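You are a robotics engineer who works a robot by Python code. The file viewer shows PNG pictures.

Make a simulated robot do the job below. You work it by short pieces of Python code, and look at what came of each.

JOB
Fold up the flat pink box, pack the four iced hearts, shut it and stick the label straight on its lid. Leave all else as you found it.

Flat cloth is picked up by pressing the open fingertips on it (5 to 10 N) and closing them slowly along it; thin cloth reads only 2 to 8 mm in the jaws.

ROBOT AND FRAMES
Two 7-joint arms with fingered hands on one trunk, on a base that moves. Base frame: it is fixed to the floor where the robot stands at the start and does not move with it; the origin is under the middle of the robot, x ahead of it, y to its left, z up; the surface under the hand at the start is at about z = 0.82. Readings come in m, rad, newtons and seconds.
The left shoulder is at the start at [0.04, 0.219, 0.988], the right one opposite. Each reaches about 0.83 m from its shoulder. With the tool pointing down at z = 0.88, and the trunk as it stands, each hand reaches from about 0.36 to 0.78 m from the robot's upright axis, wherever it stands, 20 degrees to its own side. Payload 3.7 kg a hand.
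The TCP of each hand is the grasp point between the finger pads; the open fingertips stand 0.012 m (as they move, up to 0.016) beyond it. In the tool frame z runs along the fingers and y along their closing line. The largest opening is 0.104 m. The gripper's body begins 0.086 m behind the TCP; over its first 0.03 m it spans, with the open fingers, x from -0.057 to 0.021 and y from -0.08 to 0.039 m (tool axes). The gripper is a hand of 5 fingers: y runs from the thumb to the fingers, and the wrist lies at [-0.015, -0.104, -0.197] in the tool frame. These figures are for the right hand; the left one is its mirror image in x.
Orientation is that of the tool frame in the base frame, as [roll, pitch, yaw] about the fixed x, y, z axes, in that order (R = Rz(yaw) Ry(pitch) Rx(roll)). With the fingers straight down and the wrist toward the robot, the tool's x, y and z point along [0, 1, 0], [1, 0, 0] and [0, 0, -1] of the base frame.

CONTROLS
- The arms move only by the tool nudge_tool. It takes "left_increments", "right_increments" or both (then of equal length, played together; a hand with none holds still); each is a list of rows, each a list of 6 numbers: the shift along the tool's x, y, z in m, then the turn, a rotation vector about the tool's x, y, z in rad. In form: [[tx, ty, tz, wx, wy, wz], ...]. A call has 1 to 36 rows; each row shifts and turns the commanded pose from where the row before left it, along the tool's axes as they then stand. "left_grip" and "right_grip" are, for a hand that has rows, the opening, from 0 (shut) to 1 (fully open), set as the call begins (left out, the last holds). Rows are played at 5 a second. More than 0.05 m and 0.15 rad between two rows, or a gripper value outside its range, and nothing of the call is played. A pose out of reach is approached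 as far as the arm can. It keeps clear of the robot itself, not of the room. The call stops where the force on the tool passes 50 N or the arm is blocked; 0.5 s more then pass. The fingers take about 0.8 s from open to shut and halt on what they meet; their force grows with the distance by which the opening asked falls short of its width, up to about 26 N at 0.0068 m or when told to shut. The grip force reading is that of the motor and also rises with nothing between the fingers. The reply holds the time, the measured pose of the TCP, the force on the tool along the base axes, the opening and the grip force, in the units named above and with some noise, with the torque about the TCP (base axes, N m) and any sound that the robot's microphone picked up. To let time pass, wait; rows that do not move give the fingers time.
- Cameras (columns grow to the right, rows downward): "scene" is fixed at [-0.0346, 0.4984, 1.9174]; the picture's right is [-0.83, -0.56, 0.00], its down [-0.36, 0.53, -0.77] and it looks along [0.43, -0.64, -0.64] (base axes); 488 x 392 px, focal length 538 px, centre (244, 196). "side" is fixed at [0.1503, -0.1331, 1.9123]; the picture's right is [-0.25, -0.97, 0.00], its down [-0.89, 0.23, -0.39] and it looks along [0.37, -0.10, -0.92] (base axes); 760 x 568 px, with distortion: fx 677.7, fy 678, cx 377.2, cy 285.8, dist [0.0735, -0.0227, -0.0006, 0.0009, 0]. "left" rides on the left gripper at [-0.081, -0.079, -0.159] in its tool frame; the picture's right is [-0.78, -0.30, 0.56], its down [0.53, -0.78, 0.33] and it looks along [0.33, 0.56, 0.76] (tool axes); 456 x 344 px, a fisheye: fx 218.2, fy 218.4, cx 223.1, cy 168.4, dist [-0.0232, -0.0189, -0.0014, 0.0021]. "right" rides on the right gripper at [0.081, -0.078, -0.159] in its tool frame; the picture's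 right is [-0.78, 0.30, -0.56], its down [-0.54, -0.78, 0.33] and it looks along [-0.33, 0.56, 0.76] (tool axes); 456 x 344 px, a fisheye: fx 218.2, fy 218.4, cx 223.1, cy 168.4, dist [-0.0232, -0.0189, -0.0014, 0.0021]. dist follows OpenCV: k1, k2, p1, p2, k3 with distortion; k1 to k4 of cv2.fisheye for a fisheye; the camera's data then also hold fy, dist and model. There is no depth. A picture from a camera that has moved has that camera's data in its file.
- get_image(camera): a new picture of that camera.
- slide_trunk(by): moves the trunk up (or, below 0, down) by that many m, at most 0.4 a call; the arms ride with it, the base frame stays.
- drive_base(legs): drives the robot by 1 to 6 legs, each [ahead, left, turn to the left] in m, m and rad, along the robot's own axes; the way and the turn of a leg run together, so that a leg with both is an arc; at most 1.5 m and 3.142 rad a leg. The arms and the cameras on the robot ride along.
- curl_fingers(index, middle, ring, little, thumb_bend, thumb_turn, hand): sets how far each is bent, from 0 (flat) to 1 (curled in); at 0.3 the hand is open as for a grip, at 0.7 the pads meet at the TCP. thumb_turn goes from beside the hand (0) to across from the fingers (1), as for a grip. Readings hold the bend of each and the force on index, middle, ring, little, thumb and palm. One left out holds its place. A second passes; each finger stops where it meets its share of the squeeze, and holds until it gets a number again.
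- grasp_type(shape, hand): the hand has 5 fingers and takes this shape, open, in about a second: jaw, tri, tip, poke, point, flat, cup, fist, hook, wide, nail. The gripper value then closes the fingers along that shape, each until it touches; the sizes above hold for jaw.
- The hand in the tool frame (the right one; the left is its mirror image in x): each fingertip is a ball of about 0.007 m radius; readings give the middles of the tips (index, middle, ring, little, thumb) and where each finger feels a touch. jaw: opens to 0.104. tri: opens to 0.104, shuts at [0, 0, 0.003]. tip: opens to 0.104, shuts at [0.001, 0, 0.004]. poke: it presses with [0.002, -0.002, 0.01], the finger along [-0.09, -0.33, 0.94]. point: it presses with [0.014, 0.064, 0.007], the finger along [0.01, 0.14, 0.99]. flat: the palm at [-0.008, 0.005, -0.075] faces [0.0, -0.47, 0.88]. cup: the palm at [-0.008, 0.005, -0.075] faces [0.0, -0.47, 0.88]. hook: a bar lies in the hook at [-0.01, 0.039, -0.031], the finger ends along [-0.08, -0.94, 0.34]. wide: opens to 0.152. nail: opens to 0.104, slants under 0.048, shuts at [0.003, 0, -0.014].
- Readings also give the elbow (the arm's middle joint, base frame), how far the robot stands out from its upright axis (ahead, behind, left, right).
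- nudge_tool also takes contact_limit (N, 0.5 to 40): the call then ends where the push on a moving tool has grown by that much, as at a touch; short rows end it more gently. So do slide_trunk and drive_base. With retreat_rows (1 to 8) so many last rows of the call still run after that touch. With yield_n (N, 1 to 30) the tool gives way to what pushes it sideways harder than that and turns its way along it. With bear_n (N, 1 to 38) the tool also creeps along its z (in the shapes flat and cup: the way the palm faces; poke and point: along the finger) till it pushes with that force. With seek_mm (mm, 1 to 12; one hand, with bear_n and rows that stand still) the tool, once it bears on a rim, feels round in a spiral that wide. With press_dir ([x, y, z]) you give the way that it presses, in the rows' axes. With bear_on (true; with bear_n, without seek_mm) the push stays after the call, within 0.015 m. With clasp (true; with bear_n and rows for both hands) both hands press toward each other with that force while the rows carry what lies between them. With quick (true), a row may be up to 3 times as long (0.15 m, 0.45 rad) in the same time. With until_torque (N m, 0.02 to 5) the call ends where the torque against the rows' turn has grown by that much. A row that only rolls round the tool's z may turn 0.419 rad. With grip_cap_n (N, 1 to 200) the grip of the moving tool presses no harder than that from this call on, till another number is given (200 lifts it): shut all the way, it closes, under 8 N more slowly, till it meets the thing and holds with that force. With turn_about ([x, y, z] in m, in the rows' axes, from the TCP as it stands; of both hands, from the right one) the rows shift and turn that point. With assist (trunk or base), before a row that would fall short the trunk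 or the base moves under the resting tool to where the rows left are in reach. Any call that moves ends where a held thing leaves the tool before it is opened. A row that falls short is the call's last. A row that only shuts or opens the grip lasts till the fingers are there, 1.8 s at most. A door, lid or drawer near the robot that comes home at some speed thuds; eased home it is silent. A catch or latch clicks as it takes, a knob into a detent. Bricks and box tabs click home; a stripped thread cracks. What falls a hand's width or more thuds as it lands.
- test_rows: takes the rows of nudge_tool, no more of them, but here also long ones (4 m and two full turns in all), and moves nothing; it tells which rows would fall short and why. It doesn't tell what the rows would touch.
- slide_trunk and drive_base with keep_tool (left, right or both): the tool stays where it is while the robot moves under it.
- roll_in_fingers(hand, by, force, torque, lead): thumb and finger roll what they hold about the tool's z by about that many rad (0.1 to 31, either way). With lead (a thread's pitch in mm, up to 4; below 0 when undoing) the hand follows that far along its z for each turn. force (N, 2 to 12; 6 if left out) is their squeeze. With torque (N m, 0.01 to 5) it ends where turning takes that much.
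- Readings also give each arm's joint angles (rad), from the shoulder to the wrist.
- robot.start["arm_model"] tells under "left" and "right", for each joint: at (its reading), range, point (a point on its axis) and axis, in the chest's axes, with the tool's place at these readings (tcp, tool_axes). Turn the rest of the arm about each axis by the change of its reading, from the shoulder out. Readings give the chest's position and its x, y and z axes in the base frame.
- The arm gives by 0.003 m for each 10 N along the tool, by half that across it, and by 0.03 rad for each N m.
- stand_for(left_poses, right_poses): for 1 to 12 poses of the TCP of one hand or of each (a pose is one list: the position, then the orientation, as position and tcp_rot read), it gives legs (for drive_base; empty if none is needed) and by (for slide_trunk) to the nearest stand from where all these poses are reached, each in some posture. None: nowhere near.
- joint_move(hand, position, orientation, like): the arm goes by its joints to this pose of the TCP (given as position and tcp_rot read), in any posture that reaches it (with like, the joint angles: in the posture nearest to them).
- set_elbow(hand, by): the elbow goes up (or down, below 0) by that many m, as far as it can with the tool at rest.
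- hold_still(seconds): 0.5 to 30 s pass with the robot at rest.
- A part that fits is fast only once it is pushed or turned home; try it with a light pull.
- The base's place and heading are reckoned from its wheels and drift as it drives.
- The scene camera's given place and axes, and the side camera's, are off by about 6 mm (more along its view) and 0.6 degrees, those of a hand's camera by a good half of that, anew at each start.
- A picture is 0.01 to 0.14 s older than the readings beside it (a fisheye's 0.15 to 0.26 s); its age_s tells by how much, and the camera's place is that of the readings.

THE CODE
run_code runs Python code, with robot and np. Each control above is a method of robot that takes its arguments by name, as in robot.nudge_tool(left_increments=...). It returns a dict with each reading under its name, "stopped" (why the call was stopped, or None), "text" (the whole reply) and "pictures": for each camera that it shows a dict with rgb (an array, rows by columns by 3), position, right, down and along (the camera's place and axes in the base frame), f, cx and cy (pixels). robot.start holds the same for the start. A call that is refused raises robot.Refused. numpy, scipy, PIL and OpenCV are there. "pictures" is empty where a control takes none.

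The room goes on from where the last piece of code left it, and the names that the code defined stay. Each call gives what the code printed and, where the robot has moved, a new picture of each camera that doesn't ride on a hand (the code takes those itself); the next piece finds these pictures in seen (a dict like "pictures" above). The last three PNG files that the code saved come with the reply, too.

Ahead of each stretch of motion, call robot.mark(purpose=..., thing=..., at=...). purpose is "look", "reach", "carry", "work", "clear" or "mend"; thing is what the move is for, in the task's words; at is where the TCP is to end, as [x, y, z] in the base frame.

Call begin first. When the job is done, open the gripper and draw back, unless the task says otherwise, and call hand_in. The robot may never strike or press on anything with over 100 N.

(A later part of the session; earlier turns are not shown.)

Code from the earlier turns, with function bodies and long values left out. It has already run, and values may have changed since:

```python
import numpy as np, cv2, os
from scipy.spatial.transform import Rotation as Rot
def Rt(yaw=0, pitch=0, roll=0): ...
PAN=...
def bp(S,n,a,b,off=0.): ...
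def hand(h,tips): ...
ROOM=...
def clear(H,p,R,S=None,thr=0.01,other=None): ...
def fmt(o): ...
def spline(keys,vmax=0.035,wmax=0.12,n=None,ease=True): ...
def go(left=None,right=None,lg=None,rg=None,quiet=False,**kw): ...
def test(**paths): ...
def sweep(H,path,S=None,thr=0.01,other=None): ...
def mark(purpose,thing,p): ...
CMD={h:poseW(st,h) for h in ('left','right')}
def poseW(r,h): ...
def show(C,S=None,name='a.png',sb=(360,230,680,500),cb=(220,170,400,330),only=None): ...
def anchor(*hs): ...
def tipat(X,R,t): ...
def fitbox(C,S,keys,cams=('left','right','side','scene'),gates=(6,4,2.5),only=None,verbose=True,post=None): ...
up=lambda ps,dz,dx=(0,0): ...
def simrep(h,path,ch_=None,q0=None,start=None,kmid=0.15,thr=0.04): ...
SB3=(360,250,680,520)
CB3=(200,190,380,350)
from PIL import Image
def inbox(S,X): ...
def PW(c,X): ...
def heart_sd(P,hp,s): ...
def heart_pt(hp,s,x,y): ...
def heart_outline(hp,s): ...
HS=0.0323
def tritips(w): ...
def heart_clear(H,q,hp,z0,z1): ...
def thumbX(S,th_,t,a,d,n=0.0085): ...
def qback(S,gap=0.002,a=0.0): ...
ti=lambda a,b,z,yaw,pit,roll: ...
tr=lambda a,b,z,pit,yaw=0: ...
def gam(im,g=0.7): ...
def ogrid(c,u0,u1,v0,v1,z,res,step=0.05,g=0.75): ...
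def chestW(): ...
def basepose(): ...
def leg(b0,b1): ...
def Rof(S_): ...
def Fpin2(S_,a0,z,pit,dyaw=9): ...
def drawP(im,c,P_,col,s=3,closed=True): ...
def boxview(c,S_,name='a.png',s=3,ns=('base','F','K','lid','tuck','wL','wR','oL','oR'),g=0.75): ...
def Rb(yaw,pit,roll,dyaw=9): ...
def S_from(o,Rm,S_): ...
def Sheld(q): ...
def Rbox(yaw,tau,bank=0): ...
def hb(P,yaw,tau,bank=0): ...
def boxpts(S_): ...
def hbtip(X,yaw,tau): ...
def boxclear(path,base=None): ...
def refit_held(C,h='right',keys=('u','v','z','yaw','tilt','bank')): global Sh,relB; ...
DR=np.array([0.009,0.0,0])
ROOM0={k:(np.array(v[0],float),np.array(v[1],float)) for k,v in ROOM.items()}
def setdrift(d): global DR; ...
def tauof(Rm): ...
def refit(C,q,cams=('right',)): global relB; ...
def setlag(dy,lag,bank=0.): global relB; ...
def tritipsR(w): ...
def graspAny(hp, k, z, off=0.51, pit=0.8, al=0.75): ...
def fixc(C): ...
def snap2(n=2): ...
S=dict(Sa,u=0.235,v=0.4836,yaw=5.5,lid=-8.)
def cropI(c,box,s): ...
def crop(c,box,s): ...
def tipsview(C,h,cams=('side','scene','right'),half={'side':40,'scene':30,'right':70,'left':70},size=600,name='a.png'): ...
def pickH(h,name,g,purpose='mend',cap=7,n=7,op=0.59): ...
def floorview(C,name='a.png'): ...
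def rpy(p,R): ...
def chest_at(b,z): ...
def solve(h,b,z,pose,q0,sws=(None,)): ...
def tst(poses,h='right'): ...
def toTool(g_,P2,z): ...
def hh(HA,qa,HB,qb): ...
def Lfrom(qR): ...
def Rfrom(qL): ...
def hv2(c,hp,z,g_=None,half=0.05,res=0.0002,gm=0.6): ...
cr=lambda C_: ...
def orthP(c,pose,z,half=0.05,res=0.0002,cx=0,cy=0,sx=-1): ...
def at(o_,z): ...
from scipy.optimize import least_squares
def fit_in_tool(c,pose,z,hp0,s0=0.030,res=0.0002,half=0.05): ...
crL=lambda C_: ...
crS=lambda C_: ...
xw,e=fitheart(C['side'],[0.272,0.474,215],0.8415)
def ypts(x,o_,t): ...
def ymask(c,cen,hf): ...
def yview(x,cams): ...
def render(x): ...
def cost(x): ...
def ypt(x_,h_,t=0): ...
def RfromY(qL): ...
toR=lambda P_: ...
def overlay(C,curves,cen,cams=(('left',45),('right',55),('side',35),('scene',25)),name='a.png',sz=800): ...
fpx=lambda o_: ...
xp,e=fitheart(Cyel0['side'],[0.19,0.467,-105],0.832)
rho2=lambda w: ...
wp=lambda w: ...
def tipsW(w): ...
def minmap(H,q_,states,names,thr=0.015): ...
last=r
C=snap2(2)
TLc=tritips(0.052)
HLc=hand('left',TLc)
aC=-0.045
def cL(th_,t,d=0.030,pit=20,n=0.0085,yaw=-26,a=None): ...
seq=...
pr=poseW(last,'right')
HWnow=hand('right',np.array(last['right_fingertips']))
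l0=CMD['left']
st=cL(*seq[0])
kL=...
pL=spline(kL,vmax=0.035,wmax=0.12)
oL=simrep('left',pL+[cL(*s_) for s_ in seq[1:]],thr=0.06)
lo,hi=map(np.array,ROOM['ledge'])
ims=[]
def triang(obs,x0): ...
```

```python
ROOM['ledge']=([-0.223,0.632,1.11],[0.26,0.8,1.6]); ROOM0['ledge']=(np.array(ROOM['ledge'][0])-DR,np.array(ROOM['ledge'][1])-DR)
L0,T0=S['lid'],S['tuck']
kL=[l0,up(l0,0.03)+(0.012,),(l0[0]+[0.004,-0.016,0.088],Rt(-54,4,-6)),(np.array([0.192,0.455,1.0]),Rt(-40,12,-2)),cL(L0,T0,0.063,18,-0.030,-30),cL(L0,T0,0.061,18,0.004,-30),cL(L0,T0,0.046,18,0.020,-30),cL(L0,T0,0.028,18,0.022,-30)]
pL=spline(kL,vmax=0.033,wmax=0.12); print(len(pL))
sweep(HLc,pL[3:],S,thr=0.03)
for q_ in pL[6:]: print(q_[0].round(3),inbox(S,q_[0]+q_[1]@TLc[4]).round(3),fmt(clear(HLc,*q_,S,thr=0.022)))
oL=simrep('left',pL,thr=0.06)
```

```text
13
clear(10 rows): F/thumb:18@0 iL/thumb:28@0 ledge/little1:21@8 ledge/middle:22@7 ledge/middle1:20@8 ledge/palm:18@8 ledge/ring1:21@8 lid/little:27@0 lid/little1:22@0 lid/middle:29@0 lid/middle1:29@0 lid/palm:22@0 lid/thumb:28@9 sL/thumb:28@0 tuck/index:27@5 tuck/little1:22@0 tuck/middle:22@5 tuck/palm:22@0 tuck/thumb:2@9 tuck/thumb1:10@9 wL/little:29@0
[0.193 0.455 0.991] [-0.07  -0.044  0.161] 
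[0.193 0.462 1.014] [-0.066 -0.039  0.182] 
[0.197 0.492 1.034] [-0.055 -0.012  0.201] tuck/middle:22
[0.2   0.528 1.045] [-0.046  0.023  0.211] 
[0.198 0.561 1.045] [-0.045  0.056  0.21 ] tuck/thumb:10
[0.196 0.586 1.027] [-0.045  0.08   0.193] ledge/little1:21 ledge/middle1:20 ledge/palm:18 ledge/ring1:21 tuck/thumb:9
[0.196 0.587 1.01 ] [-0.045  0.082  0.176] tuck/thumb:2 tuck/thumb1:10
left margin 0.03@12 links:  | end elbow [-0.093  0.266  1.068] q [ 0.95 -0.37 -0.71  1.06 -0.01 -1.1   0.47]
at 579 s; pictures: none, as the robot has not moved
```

```python
YC=-33
kL=[l0,up(l0,0.03)+(0.012,),(l0[0]+[0.004,-0.016,0.088],Rt(-54,4,-6)),(np.array([0.192,0.455,1.0]),Rt(-42,12,-2)),cL(L0,T0,0.063,18,-0.030,YC),cL(L0,T0,0.061,18,0.004,YC),cL(L0,T0,0.046,18,0.020,YC),cL(L0,T0,0.028,18,0.022,YC)]
pL=spline(kL,vmax=0.033,wmax=0.12)
mark('reach','pink box lid',pL[-1][0])
r=go(left=pL,lg=0.50,grip_cap_n=200)
print(last['left_fingertips'],last['left_joint angles'])
C=snap2(2)
show(C,S,'a.png',SB3,CB3)
p,R=poseW(last,'left')
overlay(C,[(np.array([bp(S,'tuck',a,b,0) for a,b in PAN['tuck'][3]]),(255,255,0))],p+R@TLc[4],cams=(('left',70),('right',70),('side',55),('scene',45)),name='b.png',sz=700)
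```

```text
t=580.3 stopped=stopped in row 6 (left hand): the held thing left the tool; the commanded pose is now the measured one
  left p [0.2014 0.4609 0.8978] ypr [-56.9   2.5  -6.1] dcmd [   4.4 -125.4 -112.5] F [ 0.8 -1.9 -0.1] w 0.0514 ff [0.0, 0.0, 0.0, 0.0, 0.0, 0.1] elb [-0.176  0.31   1.104] m0.32 sw71
  right p [0.3331 0.4901 0.8517] ypr [  7.5   3.  -48.3] dcmd [-1.1  0.3  0.7] F [0.5 0.7 1.3] w 0.1011 ff [1.8, 3.4, 0.0, 0.1, 5.4, 0.0] elb [0.453 0.116 1.041] m0.86 sw66
  > right_touch: [[0.0087, 0.054, -0.0154], [-0.0095, 0.054, 0.0046], -, -, [0.0017, -0.0509, -0.0042]] | left joints allow a turn about the tool's z of: [1.047, -1.047] | stops so far: 1 | stopped in row 6 (left hand): the held thing left the tool; the commanded pose is now the measured one
[[-0.0092, 0.0331, 0.0035], [0.0081, 0.0332, 0.0044], [0.0251, -0.0083, -0.0555], [0.0362, -0.008, -0.0616], [-0.0003, -0.0335, 0.0031]] [1.169, -0.077, -1.491, 1.276, 0.777, -0.951, 0.443]
at 580 s; pictures: scene, side, a.png, b.png
```

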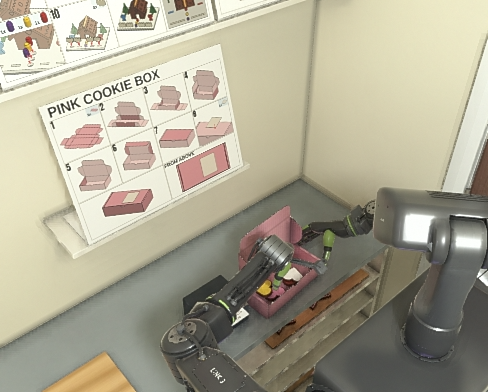

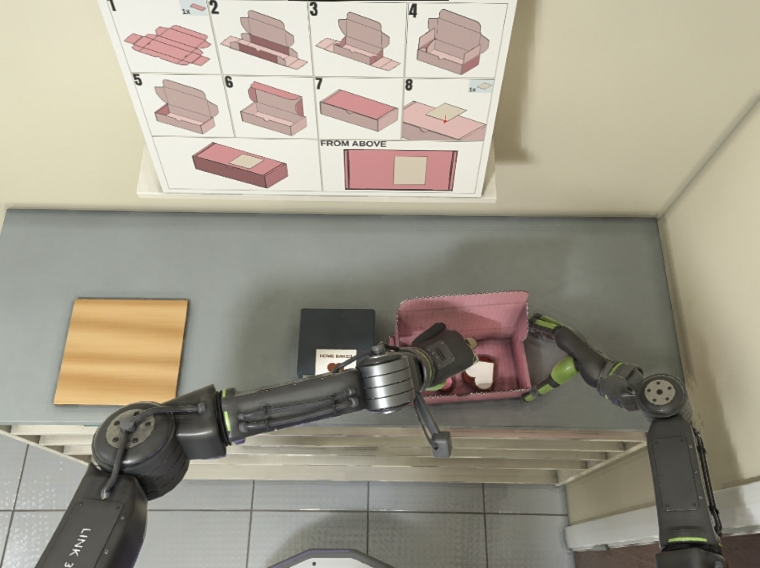

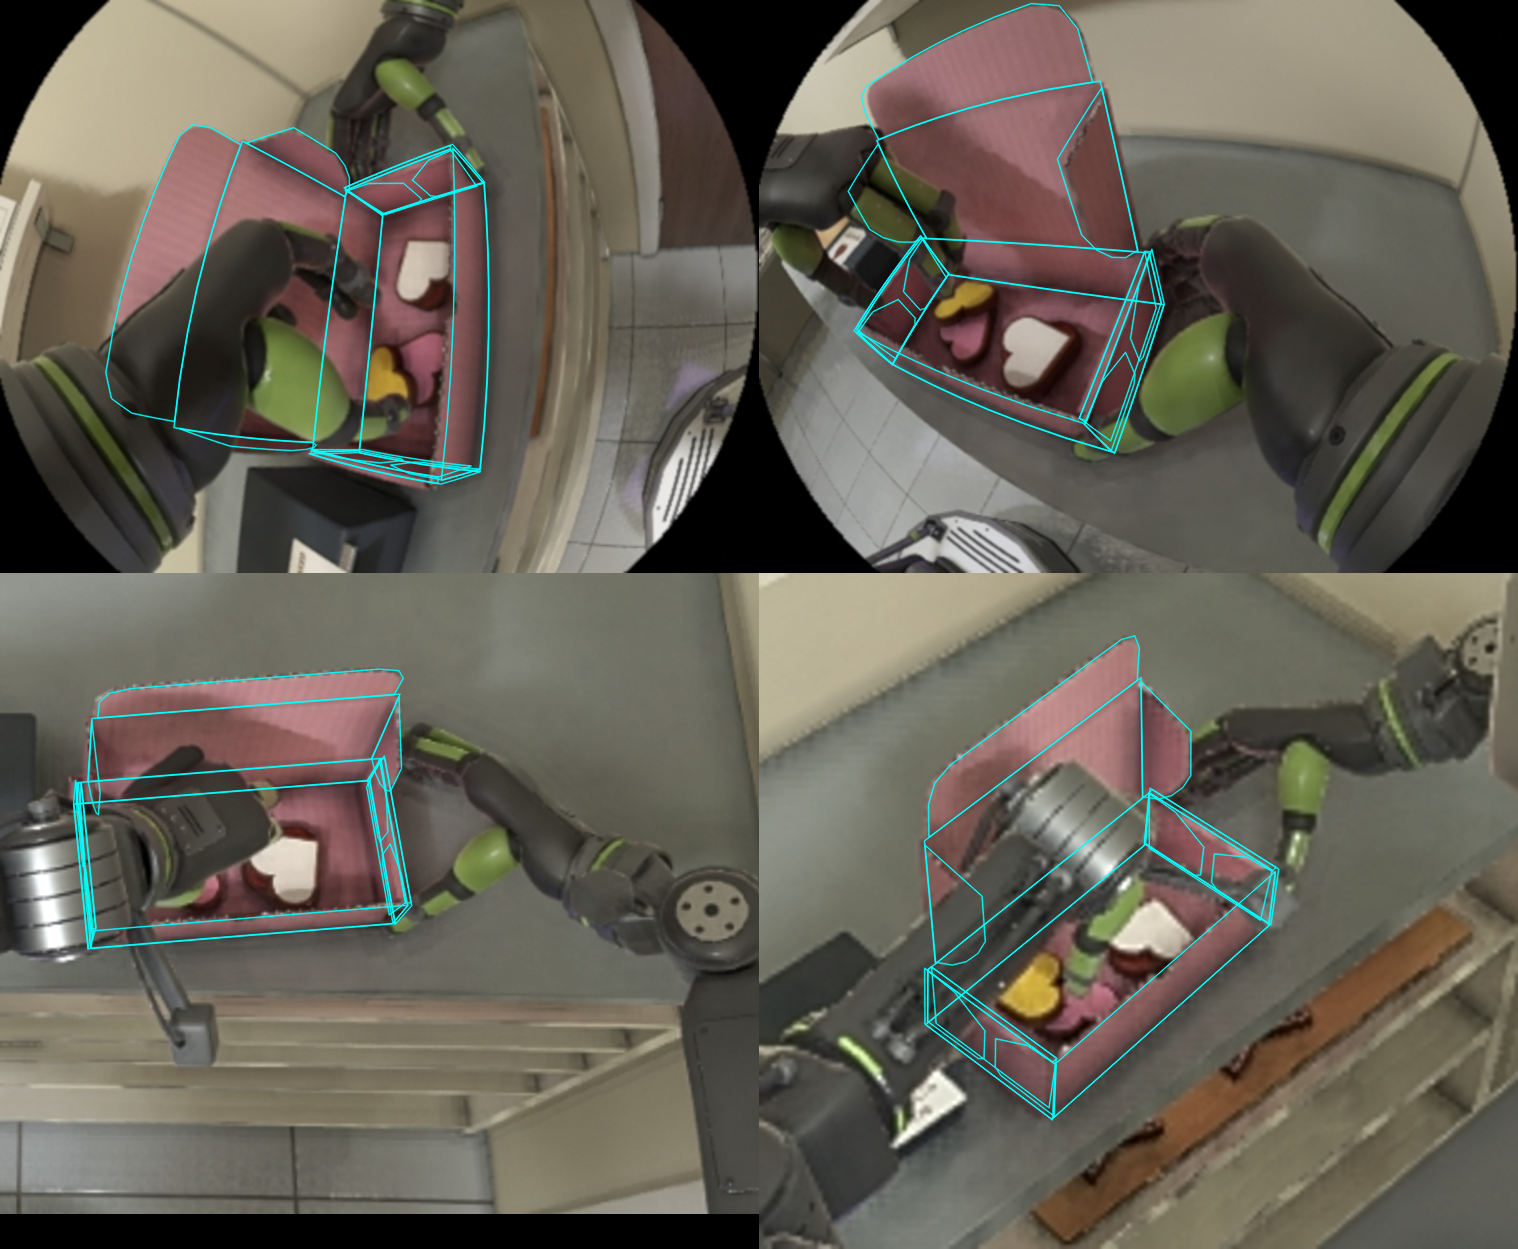

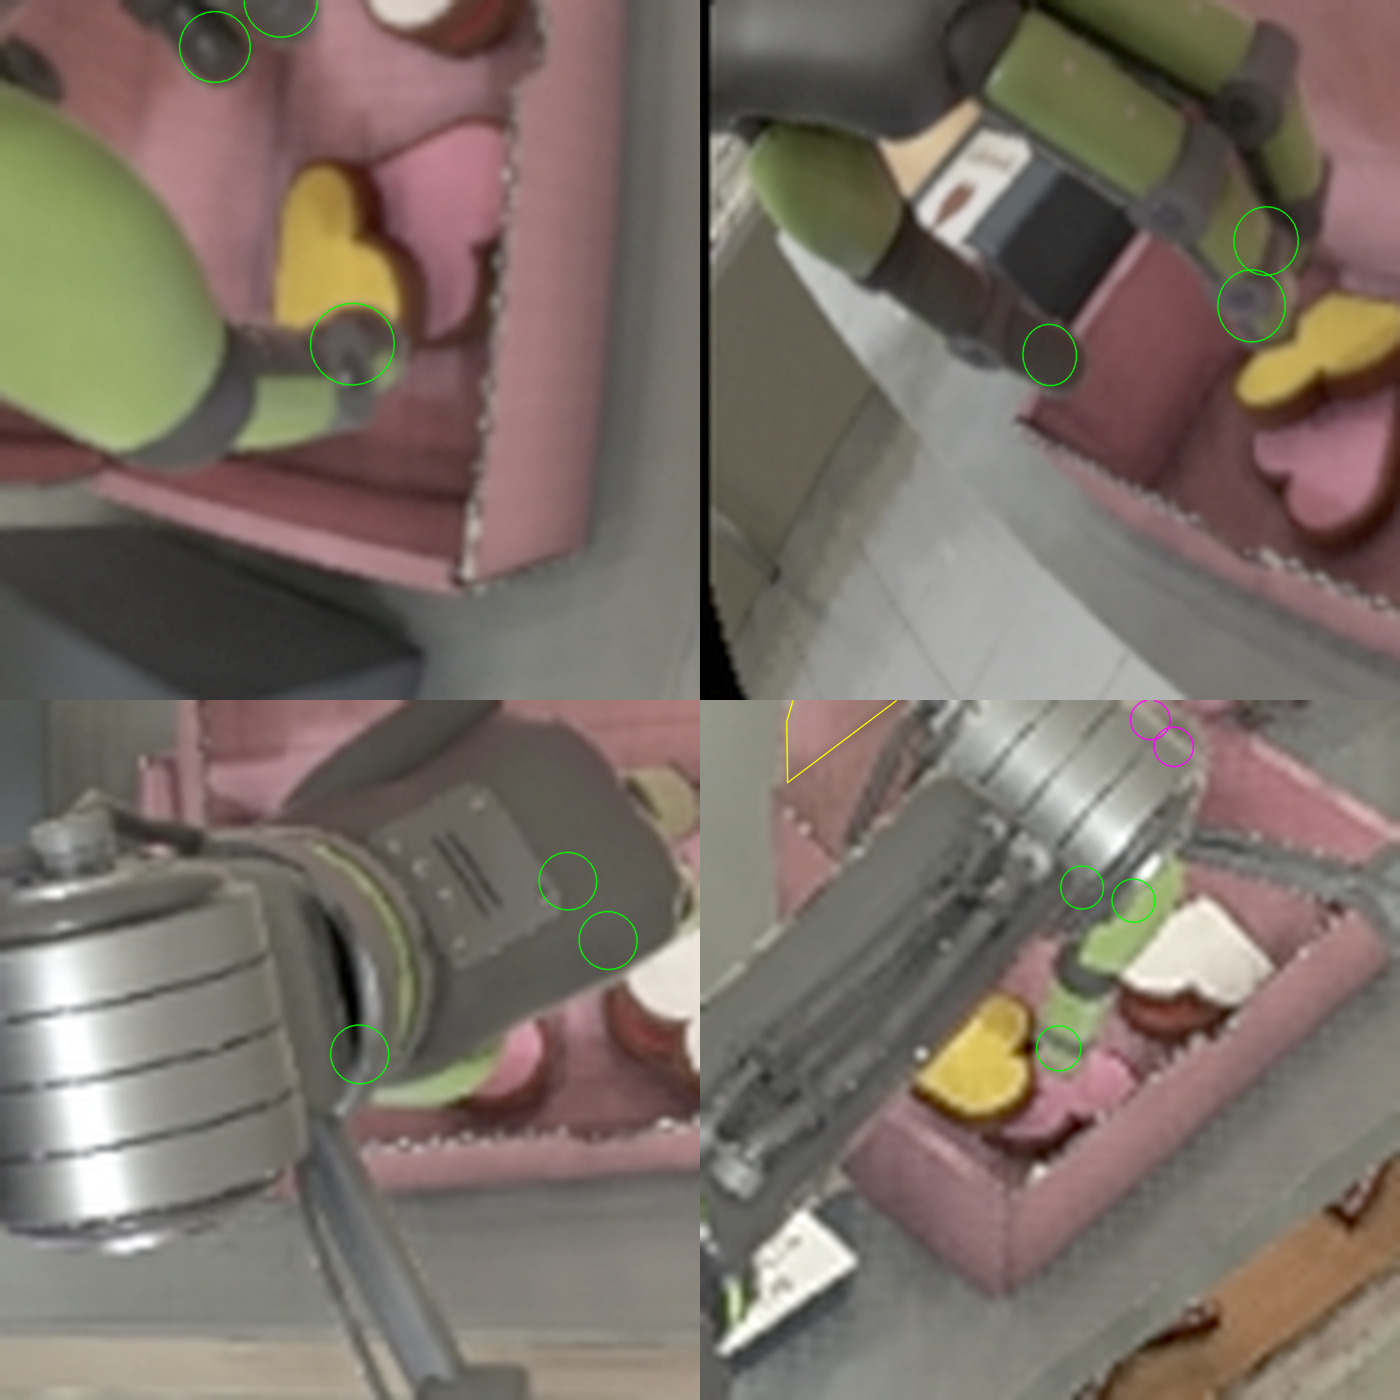

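```python
anchor('left','right')
C=snap2(2)
S=fitbox(C,S,['u','v','yaw','lid','tuck'],('side','scene'))
X=bp(S,'base',-0.05,0.01,0.012)
overlay(C,[],X,cams=(('left',50),('right',45),('side',40),('scene',30)),name='b.png',sz=750)
```

```text
{'u': 0.2329, 'v': 0.483, 'yaw': 5.2, 'F': 90.5, 'K': 90.5, 'lid': -3.9, 'eKL': 90.0, 'eKR': 90.0, 'eFL': 90.0, 'oL': 90.0, 'sL': 90.0, 'iL': 90.0, 'eFR': 90.0, 'z': 0.8206, 'tilt': 0.0, 'bank': 0.0, 'wR': 95.0, 'oR': 90.0, 'wL': 91.7, 'sR': 90.0, 'iR': 90.0, 'tuck': 2.9} med 0.16 {'side': (276, 2879), 'scene': (176, 1369)}
at 580 s; pictures: b.png
```

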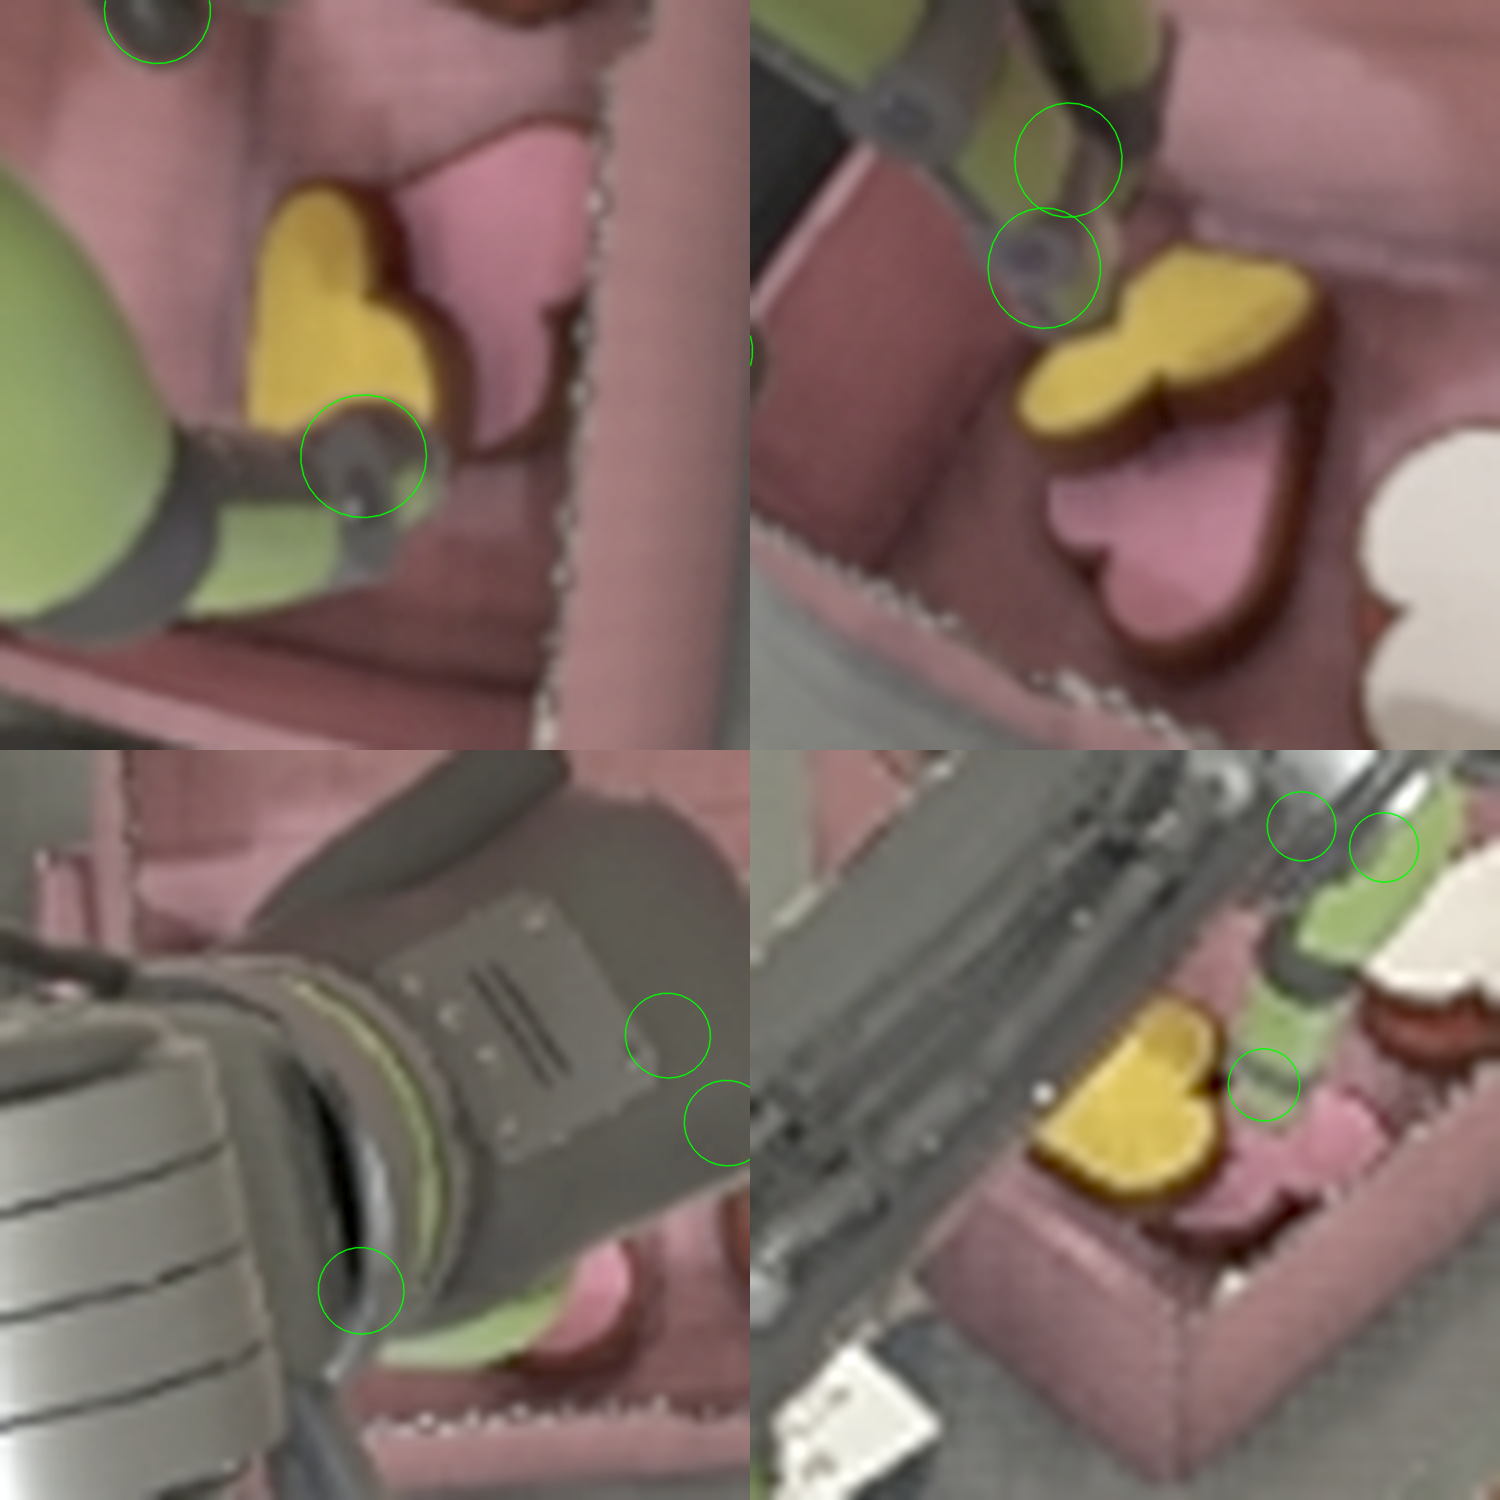

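```python
from scipy.spatial import cKDTree
def ycontour(c,cen,hf,kind='y'):
    x0,y0=int(cen[0]-hf),int(cen[1]-hf); k=6
    f=cv2.resize(c['rgb'][y0:y0+2*hf,x0:x0+2*hf],None,fx=k,fy=k,interpolation=cv2.INTER_CUBIC).astype(float)
    m=((f[...,0]>1.03*f[...,1])&(f[...,1]>0.72*f[...,0])&(f[...,2]<0.60*f[...,0])); 
    m=cv2.morphologyEx(m.astype(np.uint8),cv2.MORPH_OPEN,np.ones((5,5),np.uint8)); kk,lab=cv2.connectedComponents(m); m=lab==np.bincount(lab[lab>0]).argmax()
    m=(m&(f[...,1]>0.62*np.median(f[...,1][m]))).astype(np.uint8)
    cn=max(cv2.findContours(m,cv2.RETR_EXTERNAL,cv2.CHAIN_APPROX_NONE)[0],key=len)[::3,0,:].astype(float)
    return (cn+0.5)/k+[x0,y0]
def dense(o_,n=8): return np.concatenate([np.linspace(a,b,max(2,int(np.linalg.norm(b-a)/0.0003)),endpoint=False) for a,b in zip(o_,np.roll(o_,-1,0)) if np.linalg.norm(b-a)>1e-6])
OI=dense(heart_outline([0,0,0],0.030)); OB=heart_outline([0,0,0],HS)
def hpose(x): 
    o,A=Rof(S); R=A@Rot.from_rotvec(np.radians([x[3],x[4],0])).as_matrix()@Rot.from_euler('z',x[5],degrees=True).as_matrix(); return o+A@np.array(x[:3]),R
def hp3(x,o_,z=0): p,R=hpose(x); return p+np.c_[o_,np.full(len(o_),z)]@R.T
def fit6(C,x0,cams=(('left',35),('right',30),('scene',18))):
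    cs={k:ycontour(C[k],PW(C[k],hpose(x0)[0][None])[0],hf) for k,hf in cams}
    def f(x): return np.concatenate([cKDTree(PW(C[k],hp3(x,OI))).query(P_)[0] for k,P_ in cs.items()])
    x=np.array(x0,float)
    for fs in (3,1,0.4): x=least_squares(f,x,x_scale=[.001,.001,.001,1,1,1],loss='cauchy',f_scale=fs,diff_step=None).x
    return x,np.median(f(x))
xY,e=fit6(C,[-0.055,0.018,0.022,-25,0,-45]); print(xY,e)
ob=inbox(S,hp3(xY,OB,-0.0095)); ot=inbox(S,hp3(xY,OB,-0.0015)); print('bottom',ob.min(0),ob.max(0),'top',ot.max(0))
xp2=xp[:3]+[-0.002,0.002,0]
overlay(C,[(hp3(xY,OI),(0,255,255)),(hp3(xY,OB,-0.0095),(255,0,0)),(np.c_[heart_outline(xp2,0.03),np.full(30,0.8315)],(255,255,255))],X,cams=(('left',50),('right',45),('side',40),('scene',30)),name='b.png',sz=750)
```

```text
[ -0.047    0.0186   0.0147 -12.6861  -5.8596 -49.3791] 0.5522650430732209
bottom [-0.0681 -0.0097 -0.0015] [-0.0186  0.0385  0.0111] top [-0.0194  0.0402  0.0189]
at 580 s; pictures: b.png
```

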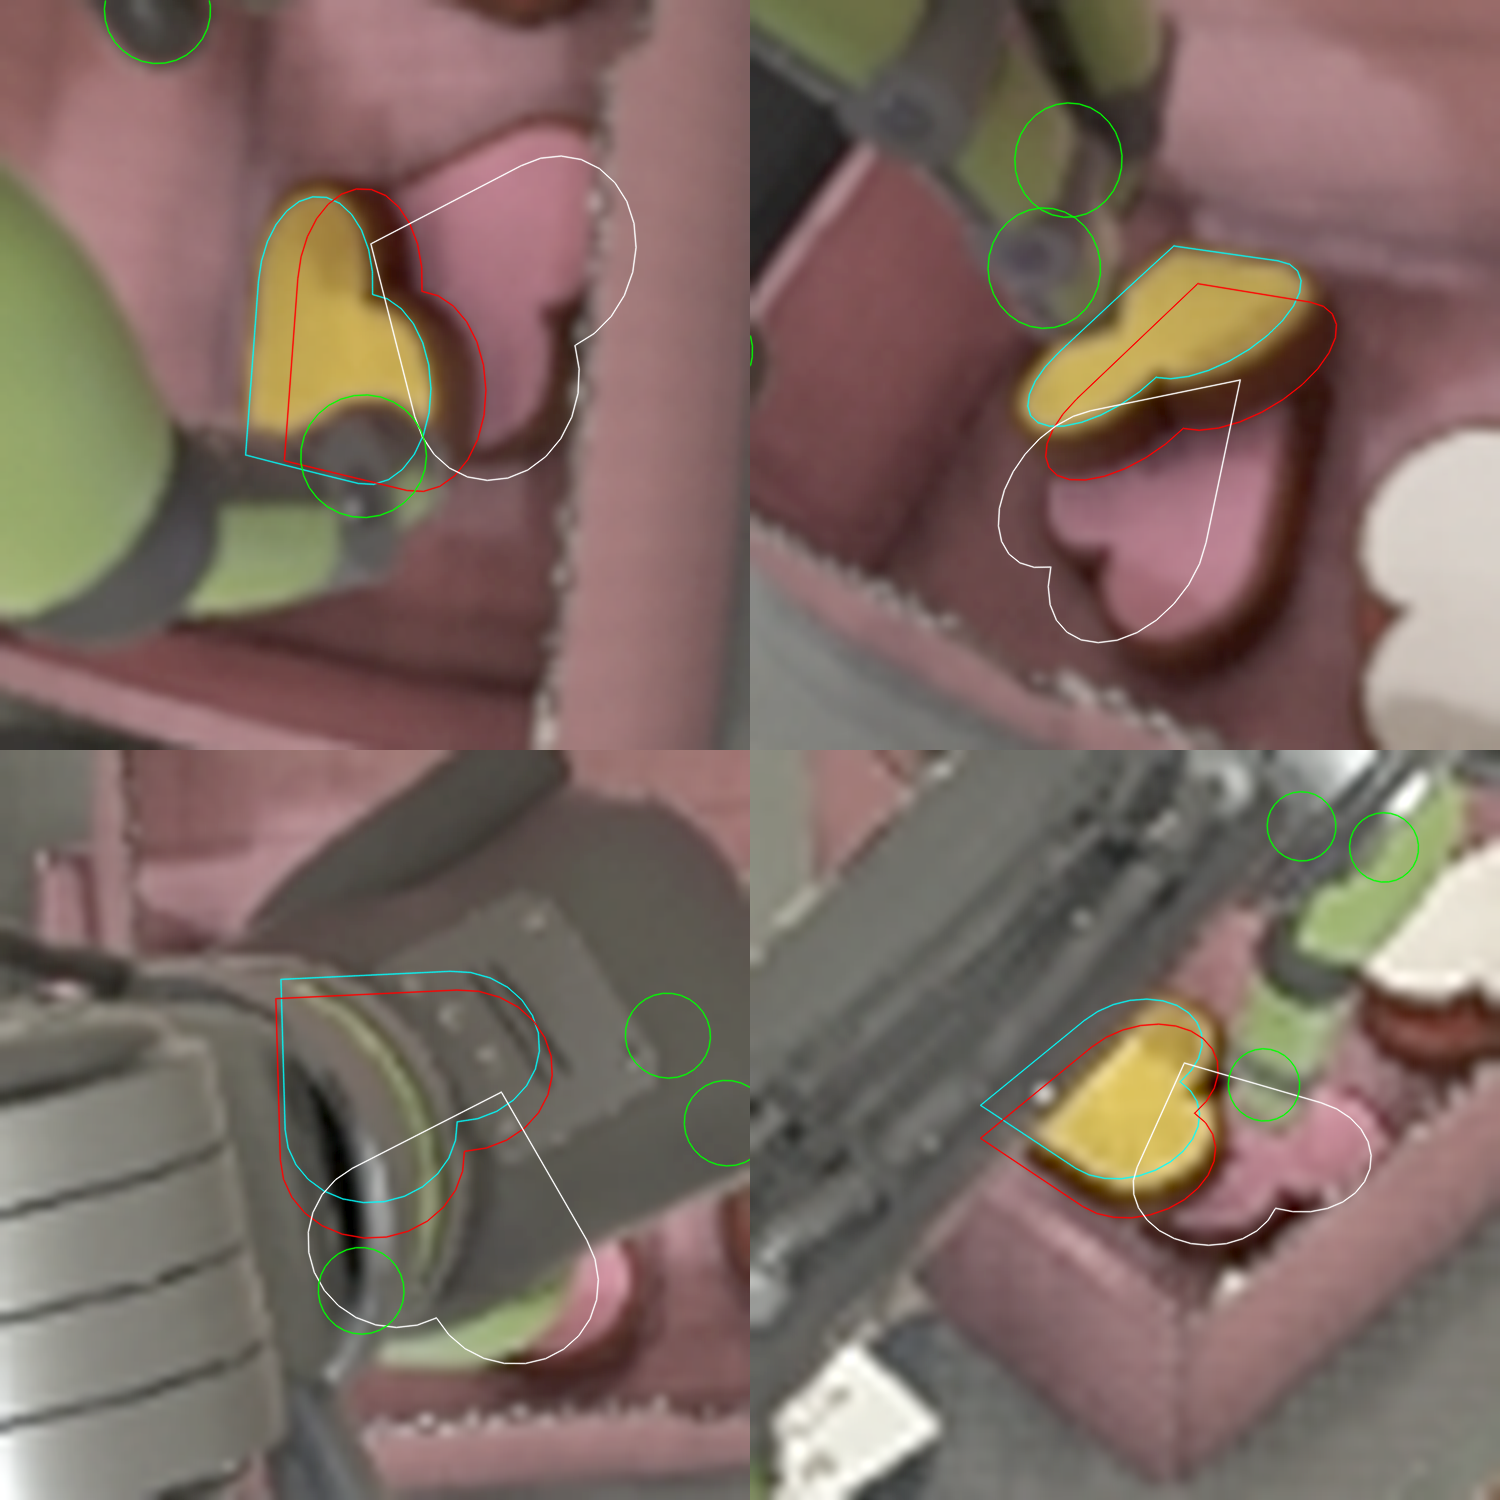

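```python
def crop2px(cam,hf,pt,cen=X,sz=750):
    c=PW(C[cam],cen[None])[0]; return np.array([int(c[0]-hf),int(c[1]-hf)])+(np.array(pt)+0.5)*2*hf/sz
def onplane(cam,px,z):
    o=least_squares(lambda v: PW(C[cam],np.array([[v[0],v[1],z]]))[0]-px,X[:2]); return np.array([*o.x,z])
zP=0.8312
for nm,cam,hf,pt in [('notch','right',45,(353,553)),('notch','left',50,(540,312)),('notch','scene',30,(545,440)),('front lobe','right',45,(410,640)),('tip?','left',50,(398,195)),('tip?','right',45,(535,400))]:
    print(nm,cam,inbox(S,onplane(cam,crop2px(cam,hf,pt),zP)).round(4))
cs={k:ycontour(C[k],PW(C[k],hpose(xY)[0][None])[0],hf) for k,hf in (('left',35),('right',30),('scene',18))}
# drop the edge that the forearm makes in the scene view
a_,b_=crop2px('scene',30,(270,385)),crop2px('scene',30,(400,250)); nn=np.array([b_[1]-a_[1],a_[0]-b_[0]]); nn/=np.linalg.norm(nn)
cs['scene']=cs['scene'][abs((cs['scene']-a_)@nn)>1.8]
def f(x):
    low=inbox(S,hp3(x[:6],OB,-0.0095))[:,2].min()
    return np.concatenate([cKDTree(PW(C[k],hp3(x[:6],OI))+x[6+2*i:8+2*i]).query(P_)[0] for i,(k,P_) in enumerate(cs.items())]+[[(low-0.0008)*3000]*6,x[6:]*0.8])
x=np.r_[xY,np.zeros(6)]; x[2]+=0.002; x[3]=-18
for fs in (2,1,0.5): x=least_squares(f,x,x_scale=[.001,.001,.001,1,1,1]+[1]*6,loss='soft_l1',f_scale=fs).x
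xY=x[:6]; print(x.round(4),np.median(f(x)))
ob=inbox(S,hp3(xY,OB,-0.0095)); print('bottom',ob.min(0),ob.max(0)); 
for nm,xy_ in dict(tip=(0,0),lobe1=(1.5,0.5),lobe2=(0.5,1.5),notch=(1,1)).items(): print(nm,inbox(S,hp3(xY,heart_pt([0,0,0],HS,*xy_)[None],-0.005))[0].round(4))
overlay(C,[(hp3(xY,OI),(0,255,255)),(hp3(xY,OB,-0.0095),(255,0,0))],X,cams=(('left',50),('right',45),('scene',30)),name='b.png',sz=600)
```

```text
notch right [-0.0356 -0.0196  0.0106]
notch left [-0.0395 -0.0181  0.0106]
notch scene [-0.0379 -0.0244  0.0106]
front lobe right [-0.0155 -0.0294  0.0106]
tip? left [-0.0206  0.0102  0.0106]
tip? right [-0.0177  0.0131  0.0106]
[ -0.0424   0.0389   0.0162 -10.847   -5.4597 -50.8111  12.0777   2.3404  -9.2777  12.224    5.5073   6.0073] 0.42461878987209367
bottom [-0.0637  0.0109  0.0008] [-0.0139  0.0598  0.0117]
tip [-0.0606  0.0606  0.0052]
lobe1 [-0.0499  0.0118  0.0156]
lobe2 [-0.0144  0.0404  0.0135]
notch [-0.0322  0.0261  0.0146]
at 580 s; pictures: b.png
```

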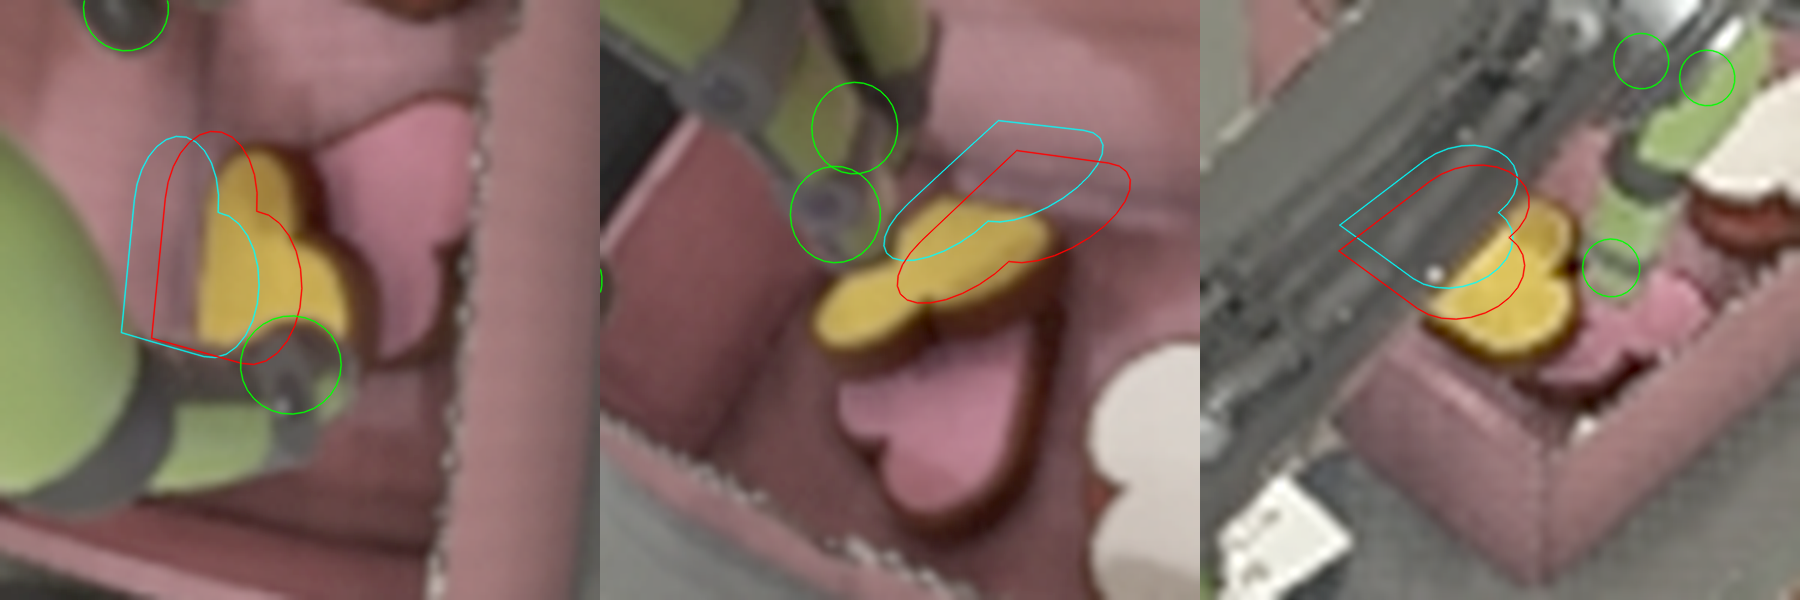

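```python
def f(x):
    low=inbox(S,hp3(x[:6],OB,-0.0095))[:,2].min()
    return np.concatenate([cKDTree(PW(C[k],hp3(x[:6],OI))+x[6+2*i:8+2*i]).query(P_)[0] for i,(k,P_) in enumerate(cs.items())]+[[(low-0.0008)*3000]*6,np.repeat(x[6:],12)*0.6])
x=np.r_[[-0.047,0.0186,0.0167,-14,-6,-49],np.zeros(6)]
for fs in (2,1): x=least_squares(f,x,x_scale=[.001,.001,.001,1,1,1]+[1]*6,loss='soft_l1',f_scale=fs).x
xY=x[:6]; print(x.round(4),np.median(f(x)))
ob=inbox(S,hp3(xY,OB,-0.0095)); print('bottom',ob.min(0),ob.max(0)); 
for nm,xy_ in dict(tip=(0,0),lobe1=(1.5,0.5),lobe2=(0.5,1.5),notch=(1,1),c1=(1,0.5),c2=(0.5,1)).items(): print(nm,inbox(S,hp3(xY,heart_pt([0,0,0],HS,*xy_)[None],-0.005))[0].round(4))
# pink from its notch and its old angle
nW=bp(S,'base',-0.0375,-0.0195,0); hpk=np.array([0,0,xp[2]]); hpk[:2]=nW[:2]-heart_pt([0,0,xp[2]],0.030,1,1)
overlay(C,[(hp3(xY,OI),(0,255,255)),(hp3(xY,OB,-0.0095),(255,0,0)),(np.c_[heart_outline(hpk,0.03),np.full(30,zP)],(255,255,255))],X,cams=(('left',50),('right',45),('side',40),('scene',30)),name='b.png',sz=600)
# plan view
import matplotlib; matplotlib.use('Agg')
```

```text
[ -0.046    0.0178   0.0174 -14.8654  -5.4779 -47.6954  -0.0615   0.4718   0.7839   1.043    0.3842   1.3033] 0.4008964996801663
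bottom [-0.0668 -0.0107  0.0007] [-0.0177  0.0366  0.0149]
tip [-0.0653  0.0377  0.005 ]
lobe1 [-0.0522 -0.0096  0.0189]
lobe2 [-0.0181  0.0205  0.0142]
notch [-0.0351  0.0054  0.0166]
c1 [-0.0512  0.006   0.0149]
c2 [-0.0342  0.021   0.0125]
Traceback (most recent call last):
  File "code386", line 14, in <module>
    import matplotlib; matplotlib.use('Agg')
    ^^^^^^^^^^^^^^^^^
ModuleNotFoundError: No module named 'matplotlib'
at 580 s; pictures: b.png
```

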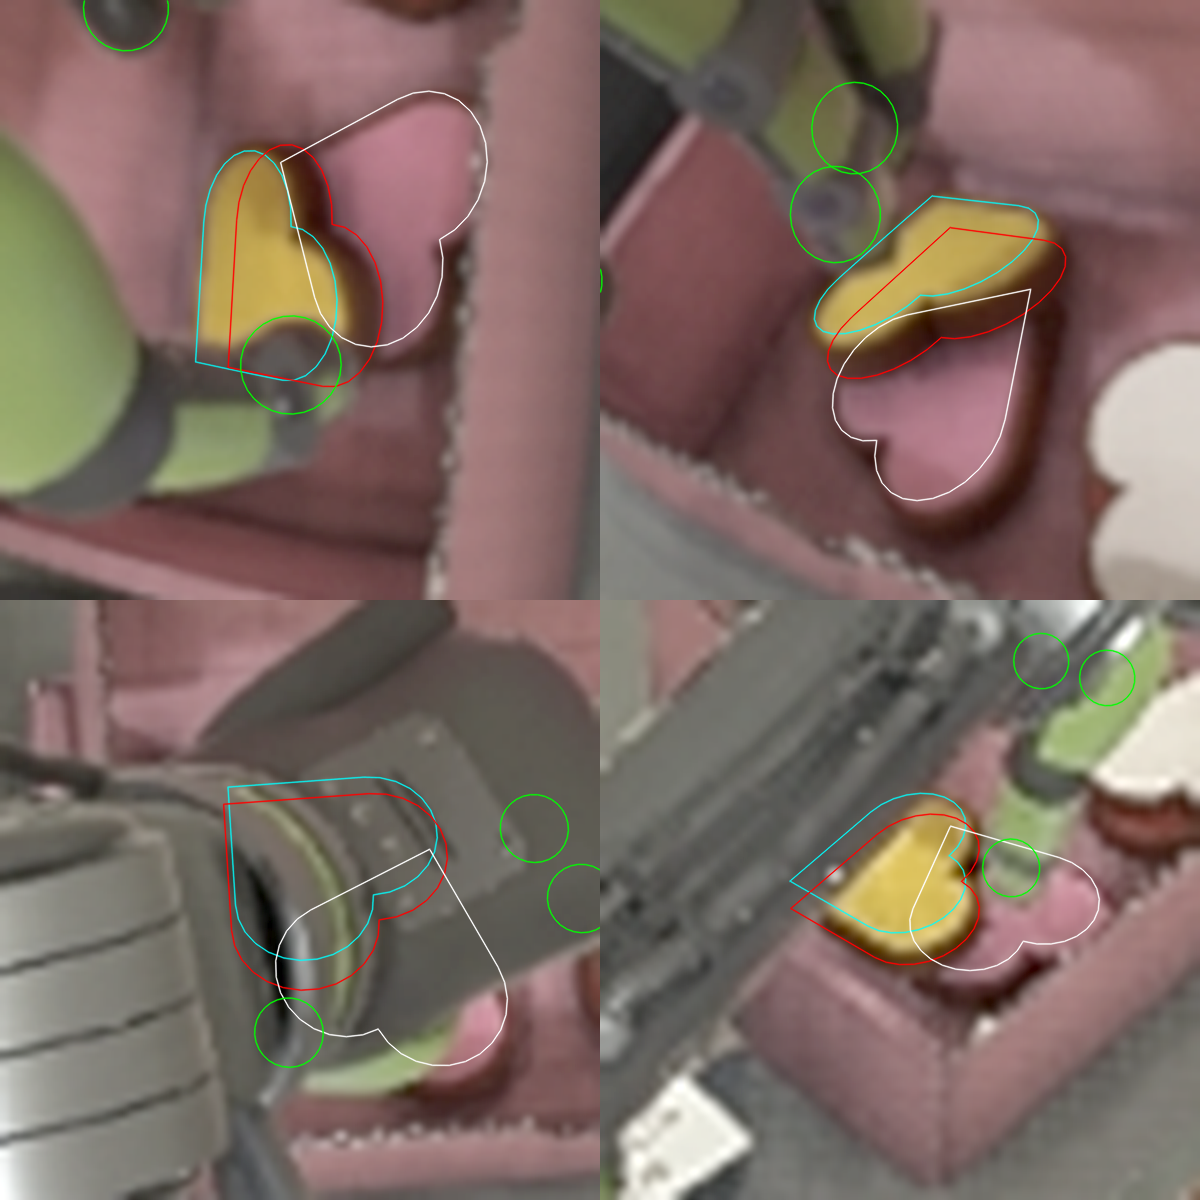

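```python
pk=np.r_[inbox(S,[hpk[0],hpk[1],0.83])[:2]+[0,-0.002],hpk[2]-S['yaw']]; print('pink',pk)
yl=np.array([xY[0],xY[1]-0.001,xY[5]])
for da,db in [(-0.010,0.010),(-0.014,0.011),(-0.018,0.011),(-0.022,0.011),(-0.024,0.008),(-0.026,0.011)]:
    o_=dense(heart_outline(yl+[da,db,0],HS)); print(da,db,'gap',(heart_sd(o_,pk,HS).min()*1000).round(1),o_.min(0).round(4),o_.max(0).round(4))
TLn=np.array(last['left_fingertips']); HLn=hand('left',TLn)
wt=inbox(S,[xw[0]-0.002,xw[1]+0.002,0.83])
for yw,pit,rl in [(-70,15,-18),(-70,18,-24),(-62,20,-24),(-78,15,-16),(-78,12,-22)]:
    s=''
    for a,b in [(-0.027,-0.003),(-0.052,0.008)]:
        q_=tipat(bp(S,'base',a,b,0.0195),Rt(S['yaw']+yw,pit,rl),TLn[4])
        s+=' || '+fmt({k:v for k,v in clear(HLn,*q_,S,thr=0.014).items() if k[0] not in('base','counter')})+' white %.0f'%(heart_clear(HLn,q_,[xw[0]-0.002,xw[1]+0.002,xw[2]],0.82,0.842)[0]*1000)+' R %.0f'%hh(HLn,q_,HWnow,poseW(last,'right'))[0]
    print(yw,pit,rl,s)
```

```text
pink [  -0.032    -0.008  -111.9986]
-0.01 0.01 gap -2.9 [-0.0777 -0.0002] [-0.0286  0.049 ]
-0.014 0.011 gap 0.4 [-0.0817  0.0008] [-0.0326  0.05  ]
-0.018 0.011 gap 3.0 [-0.0857  0.0008] [-0.0366  0.05  ]
-0.022 0.011 gap 6.1 [-0.0897  0.0008] [-0.0406  0.05  ]
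-0.024 0.008 gap 5.8 [-0.0917 -0.0022] [-0.0426  0.047 ]
-0.026 0.011 gap 9.3 [-0.0937  0.0008] [-0.0446  0.05  ]
-70 15 -18  ||  white 4 R 55 || K/middle:10 K/ring:14 K/ring1:14 lid/little:3 lid/little1:3 lid/middle:11 lid/palm:10 lid/ring:8 lid/ring1:8 wL/flange:10 wL/palm:4 white 7 R 68
-70 18 -24  || F/thumb:14 F/thumb1:11 white 6 R 59 || K/middle:14 lid/little:11 lid/little1:11 wL/palm:14 white 8 R 73
-62 20 -24  || F/thumb:11 F/thumb1:8 white 8 R 58 || K/middle:7 lid/little:9 lid/little1:9 lid/middle:7 lid/middle1:13 lid/ring:11 lid/ring1:11 white 14 R 74
-78 15 -16  ||  white 5 R 59 || lid/little:5 lid/little1:5 lid/palm:10 lid/ring:11 lid/ring1:11 wL/flange:0 wL/palm:-4 white 5 R 71
-78 12 -22  ||  white 0 R 58 || lid/little:10 lid/little1:10 wL/flange:12 wL/palm:10 white 0 R 68
at 580 s; pictures: none, as the robot has not moved
```

```python
Rp=Rt(S['yaw']-68,20,-23)
tp=lambda a,b,h_: tipat(bp(S,'base',a,b,h_),Rp,TLn[4])
anchor('left')
k1=[CMD['left'],tp(-0.026,-0.008,0.048),tp(-0.0235,-0.0075,0.0215)]
p1=spline(k1,vmax=0.02,wmax=0.1); sweep(HLn,p1,S,thr=0.014); print(min(hh(HLn,q_,HWnow,poseW(last,'right'))[0] for q_ in p1)); oL=simrep('left',p1+[tp(-0.05,0.0085,0.021)],thr=0.05)
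if min(min([9]+[v for k,v in clear(HLn,*q_,S,thr=0.02).items() if k[0] not in('base','counter')]) for q_ in p1)>0.004:
    mark('mend','yellow iced heart',tp(-0.05,0.0085,0.021)[0])
    r=go(left=p1)
    p,R=poseW(last,'left'); print('thumb',inbox(S,p+R@np.array(last['left_fingertips'][4])))
    C=snap2(1)
    overlay(C,[],X,cams=(('left',50),('right',45),('side',40),('scene',30)),name='b.png',sz=600)
```

```text
clear(7 rows): F/thumb:10@6 F/thumb1:7@6 base/thumb:14@6
61.2
left margin 0.19@6 links:  | end elbow [-0.159  0.219  0.985] q [ 0.65 -0.14 -1.02  1.22  0.24 -0.65 -0.19]
t=582.7 stopped=None
  left p [0.2385 0.484  0.8548] ypr [-63.1  19.9 -23.1] dcmd [-1.2  1.5 -0.6] F [-0.9  0.8  0.1] w 0.0511 ff [0.0, 0.0, 0.0, 0.0, 0.0, 0.1] elb [-0.169  0.278  1.056] m0.30 sw67
  right p [0.3332 0.4899 0.852 ] ypr [  7.3   2.7 -48.2] dcmd [ 0.  -0.2  0.3] F [ 0.7 -0.6  1.3] w 0.102 ff [1.6, 3.4, 0.1, 0.0, 5.1, 0.1] elb [0.453 0.116 1.041] m0.86 sw66
  > right_touch: [[0.0095, 0.0535, -0.016], [-0.0106, 0.0534, 0.0047], -, -, [0.0016, -0.0505, -0.0039]] | left joints allow a turn about the tool's z of: [0.349, -0.524] | stops so far: 1
thumb [-0.0246 -0.0058  0.0209]
at 583 s; pictures: scene, side, b.png
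```

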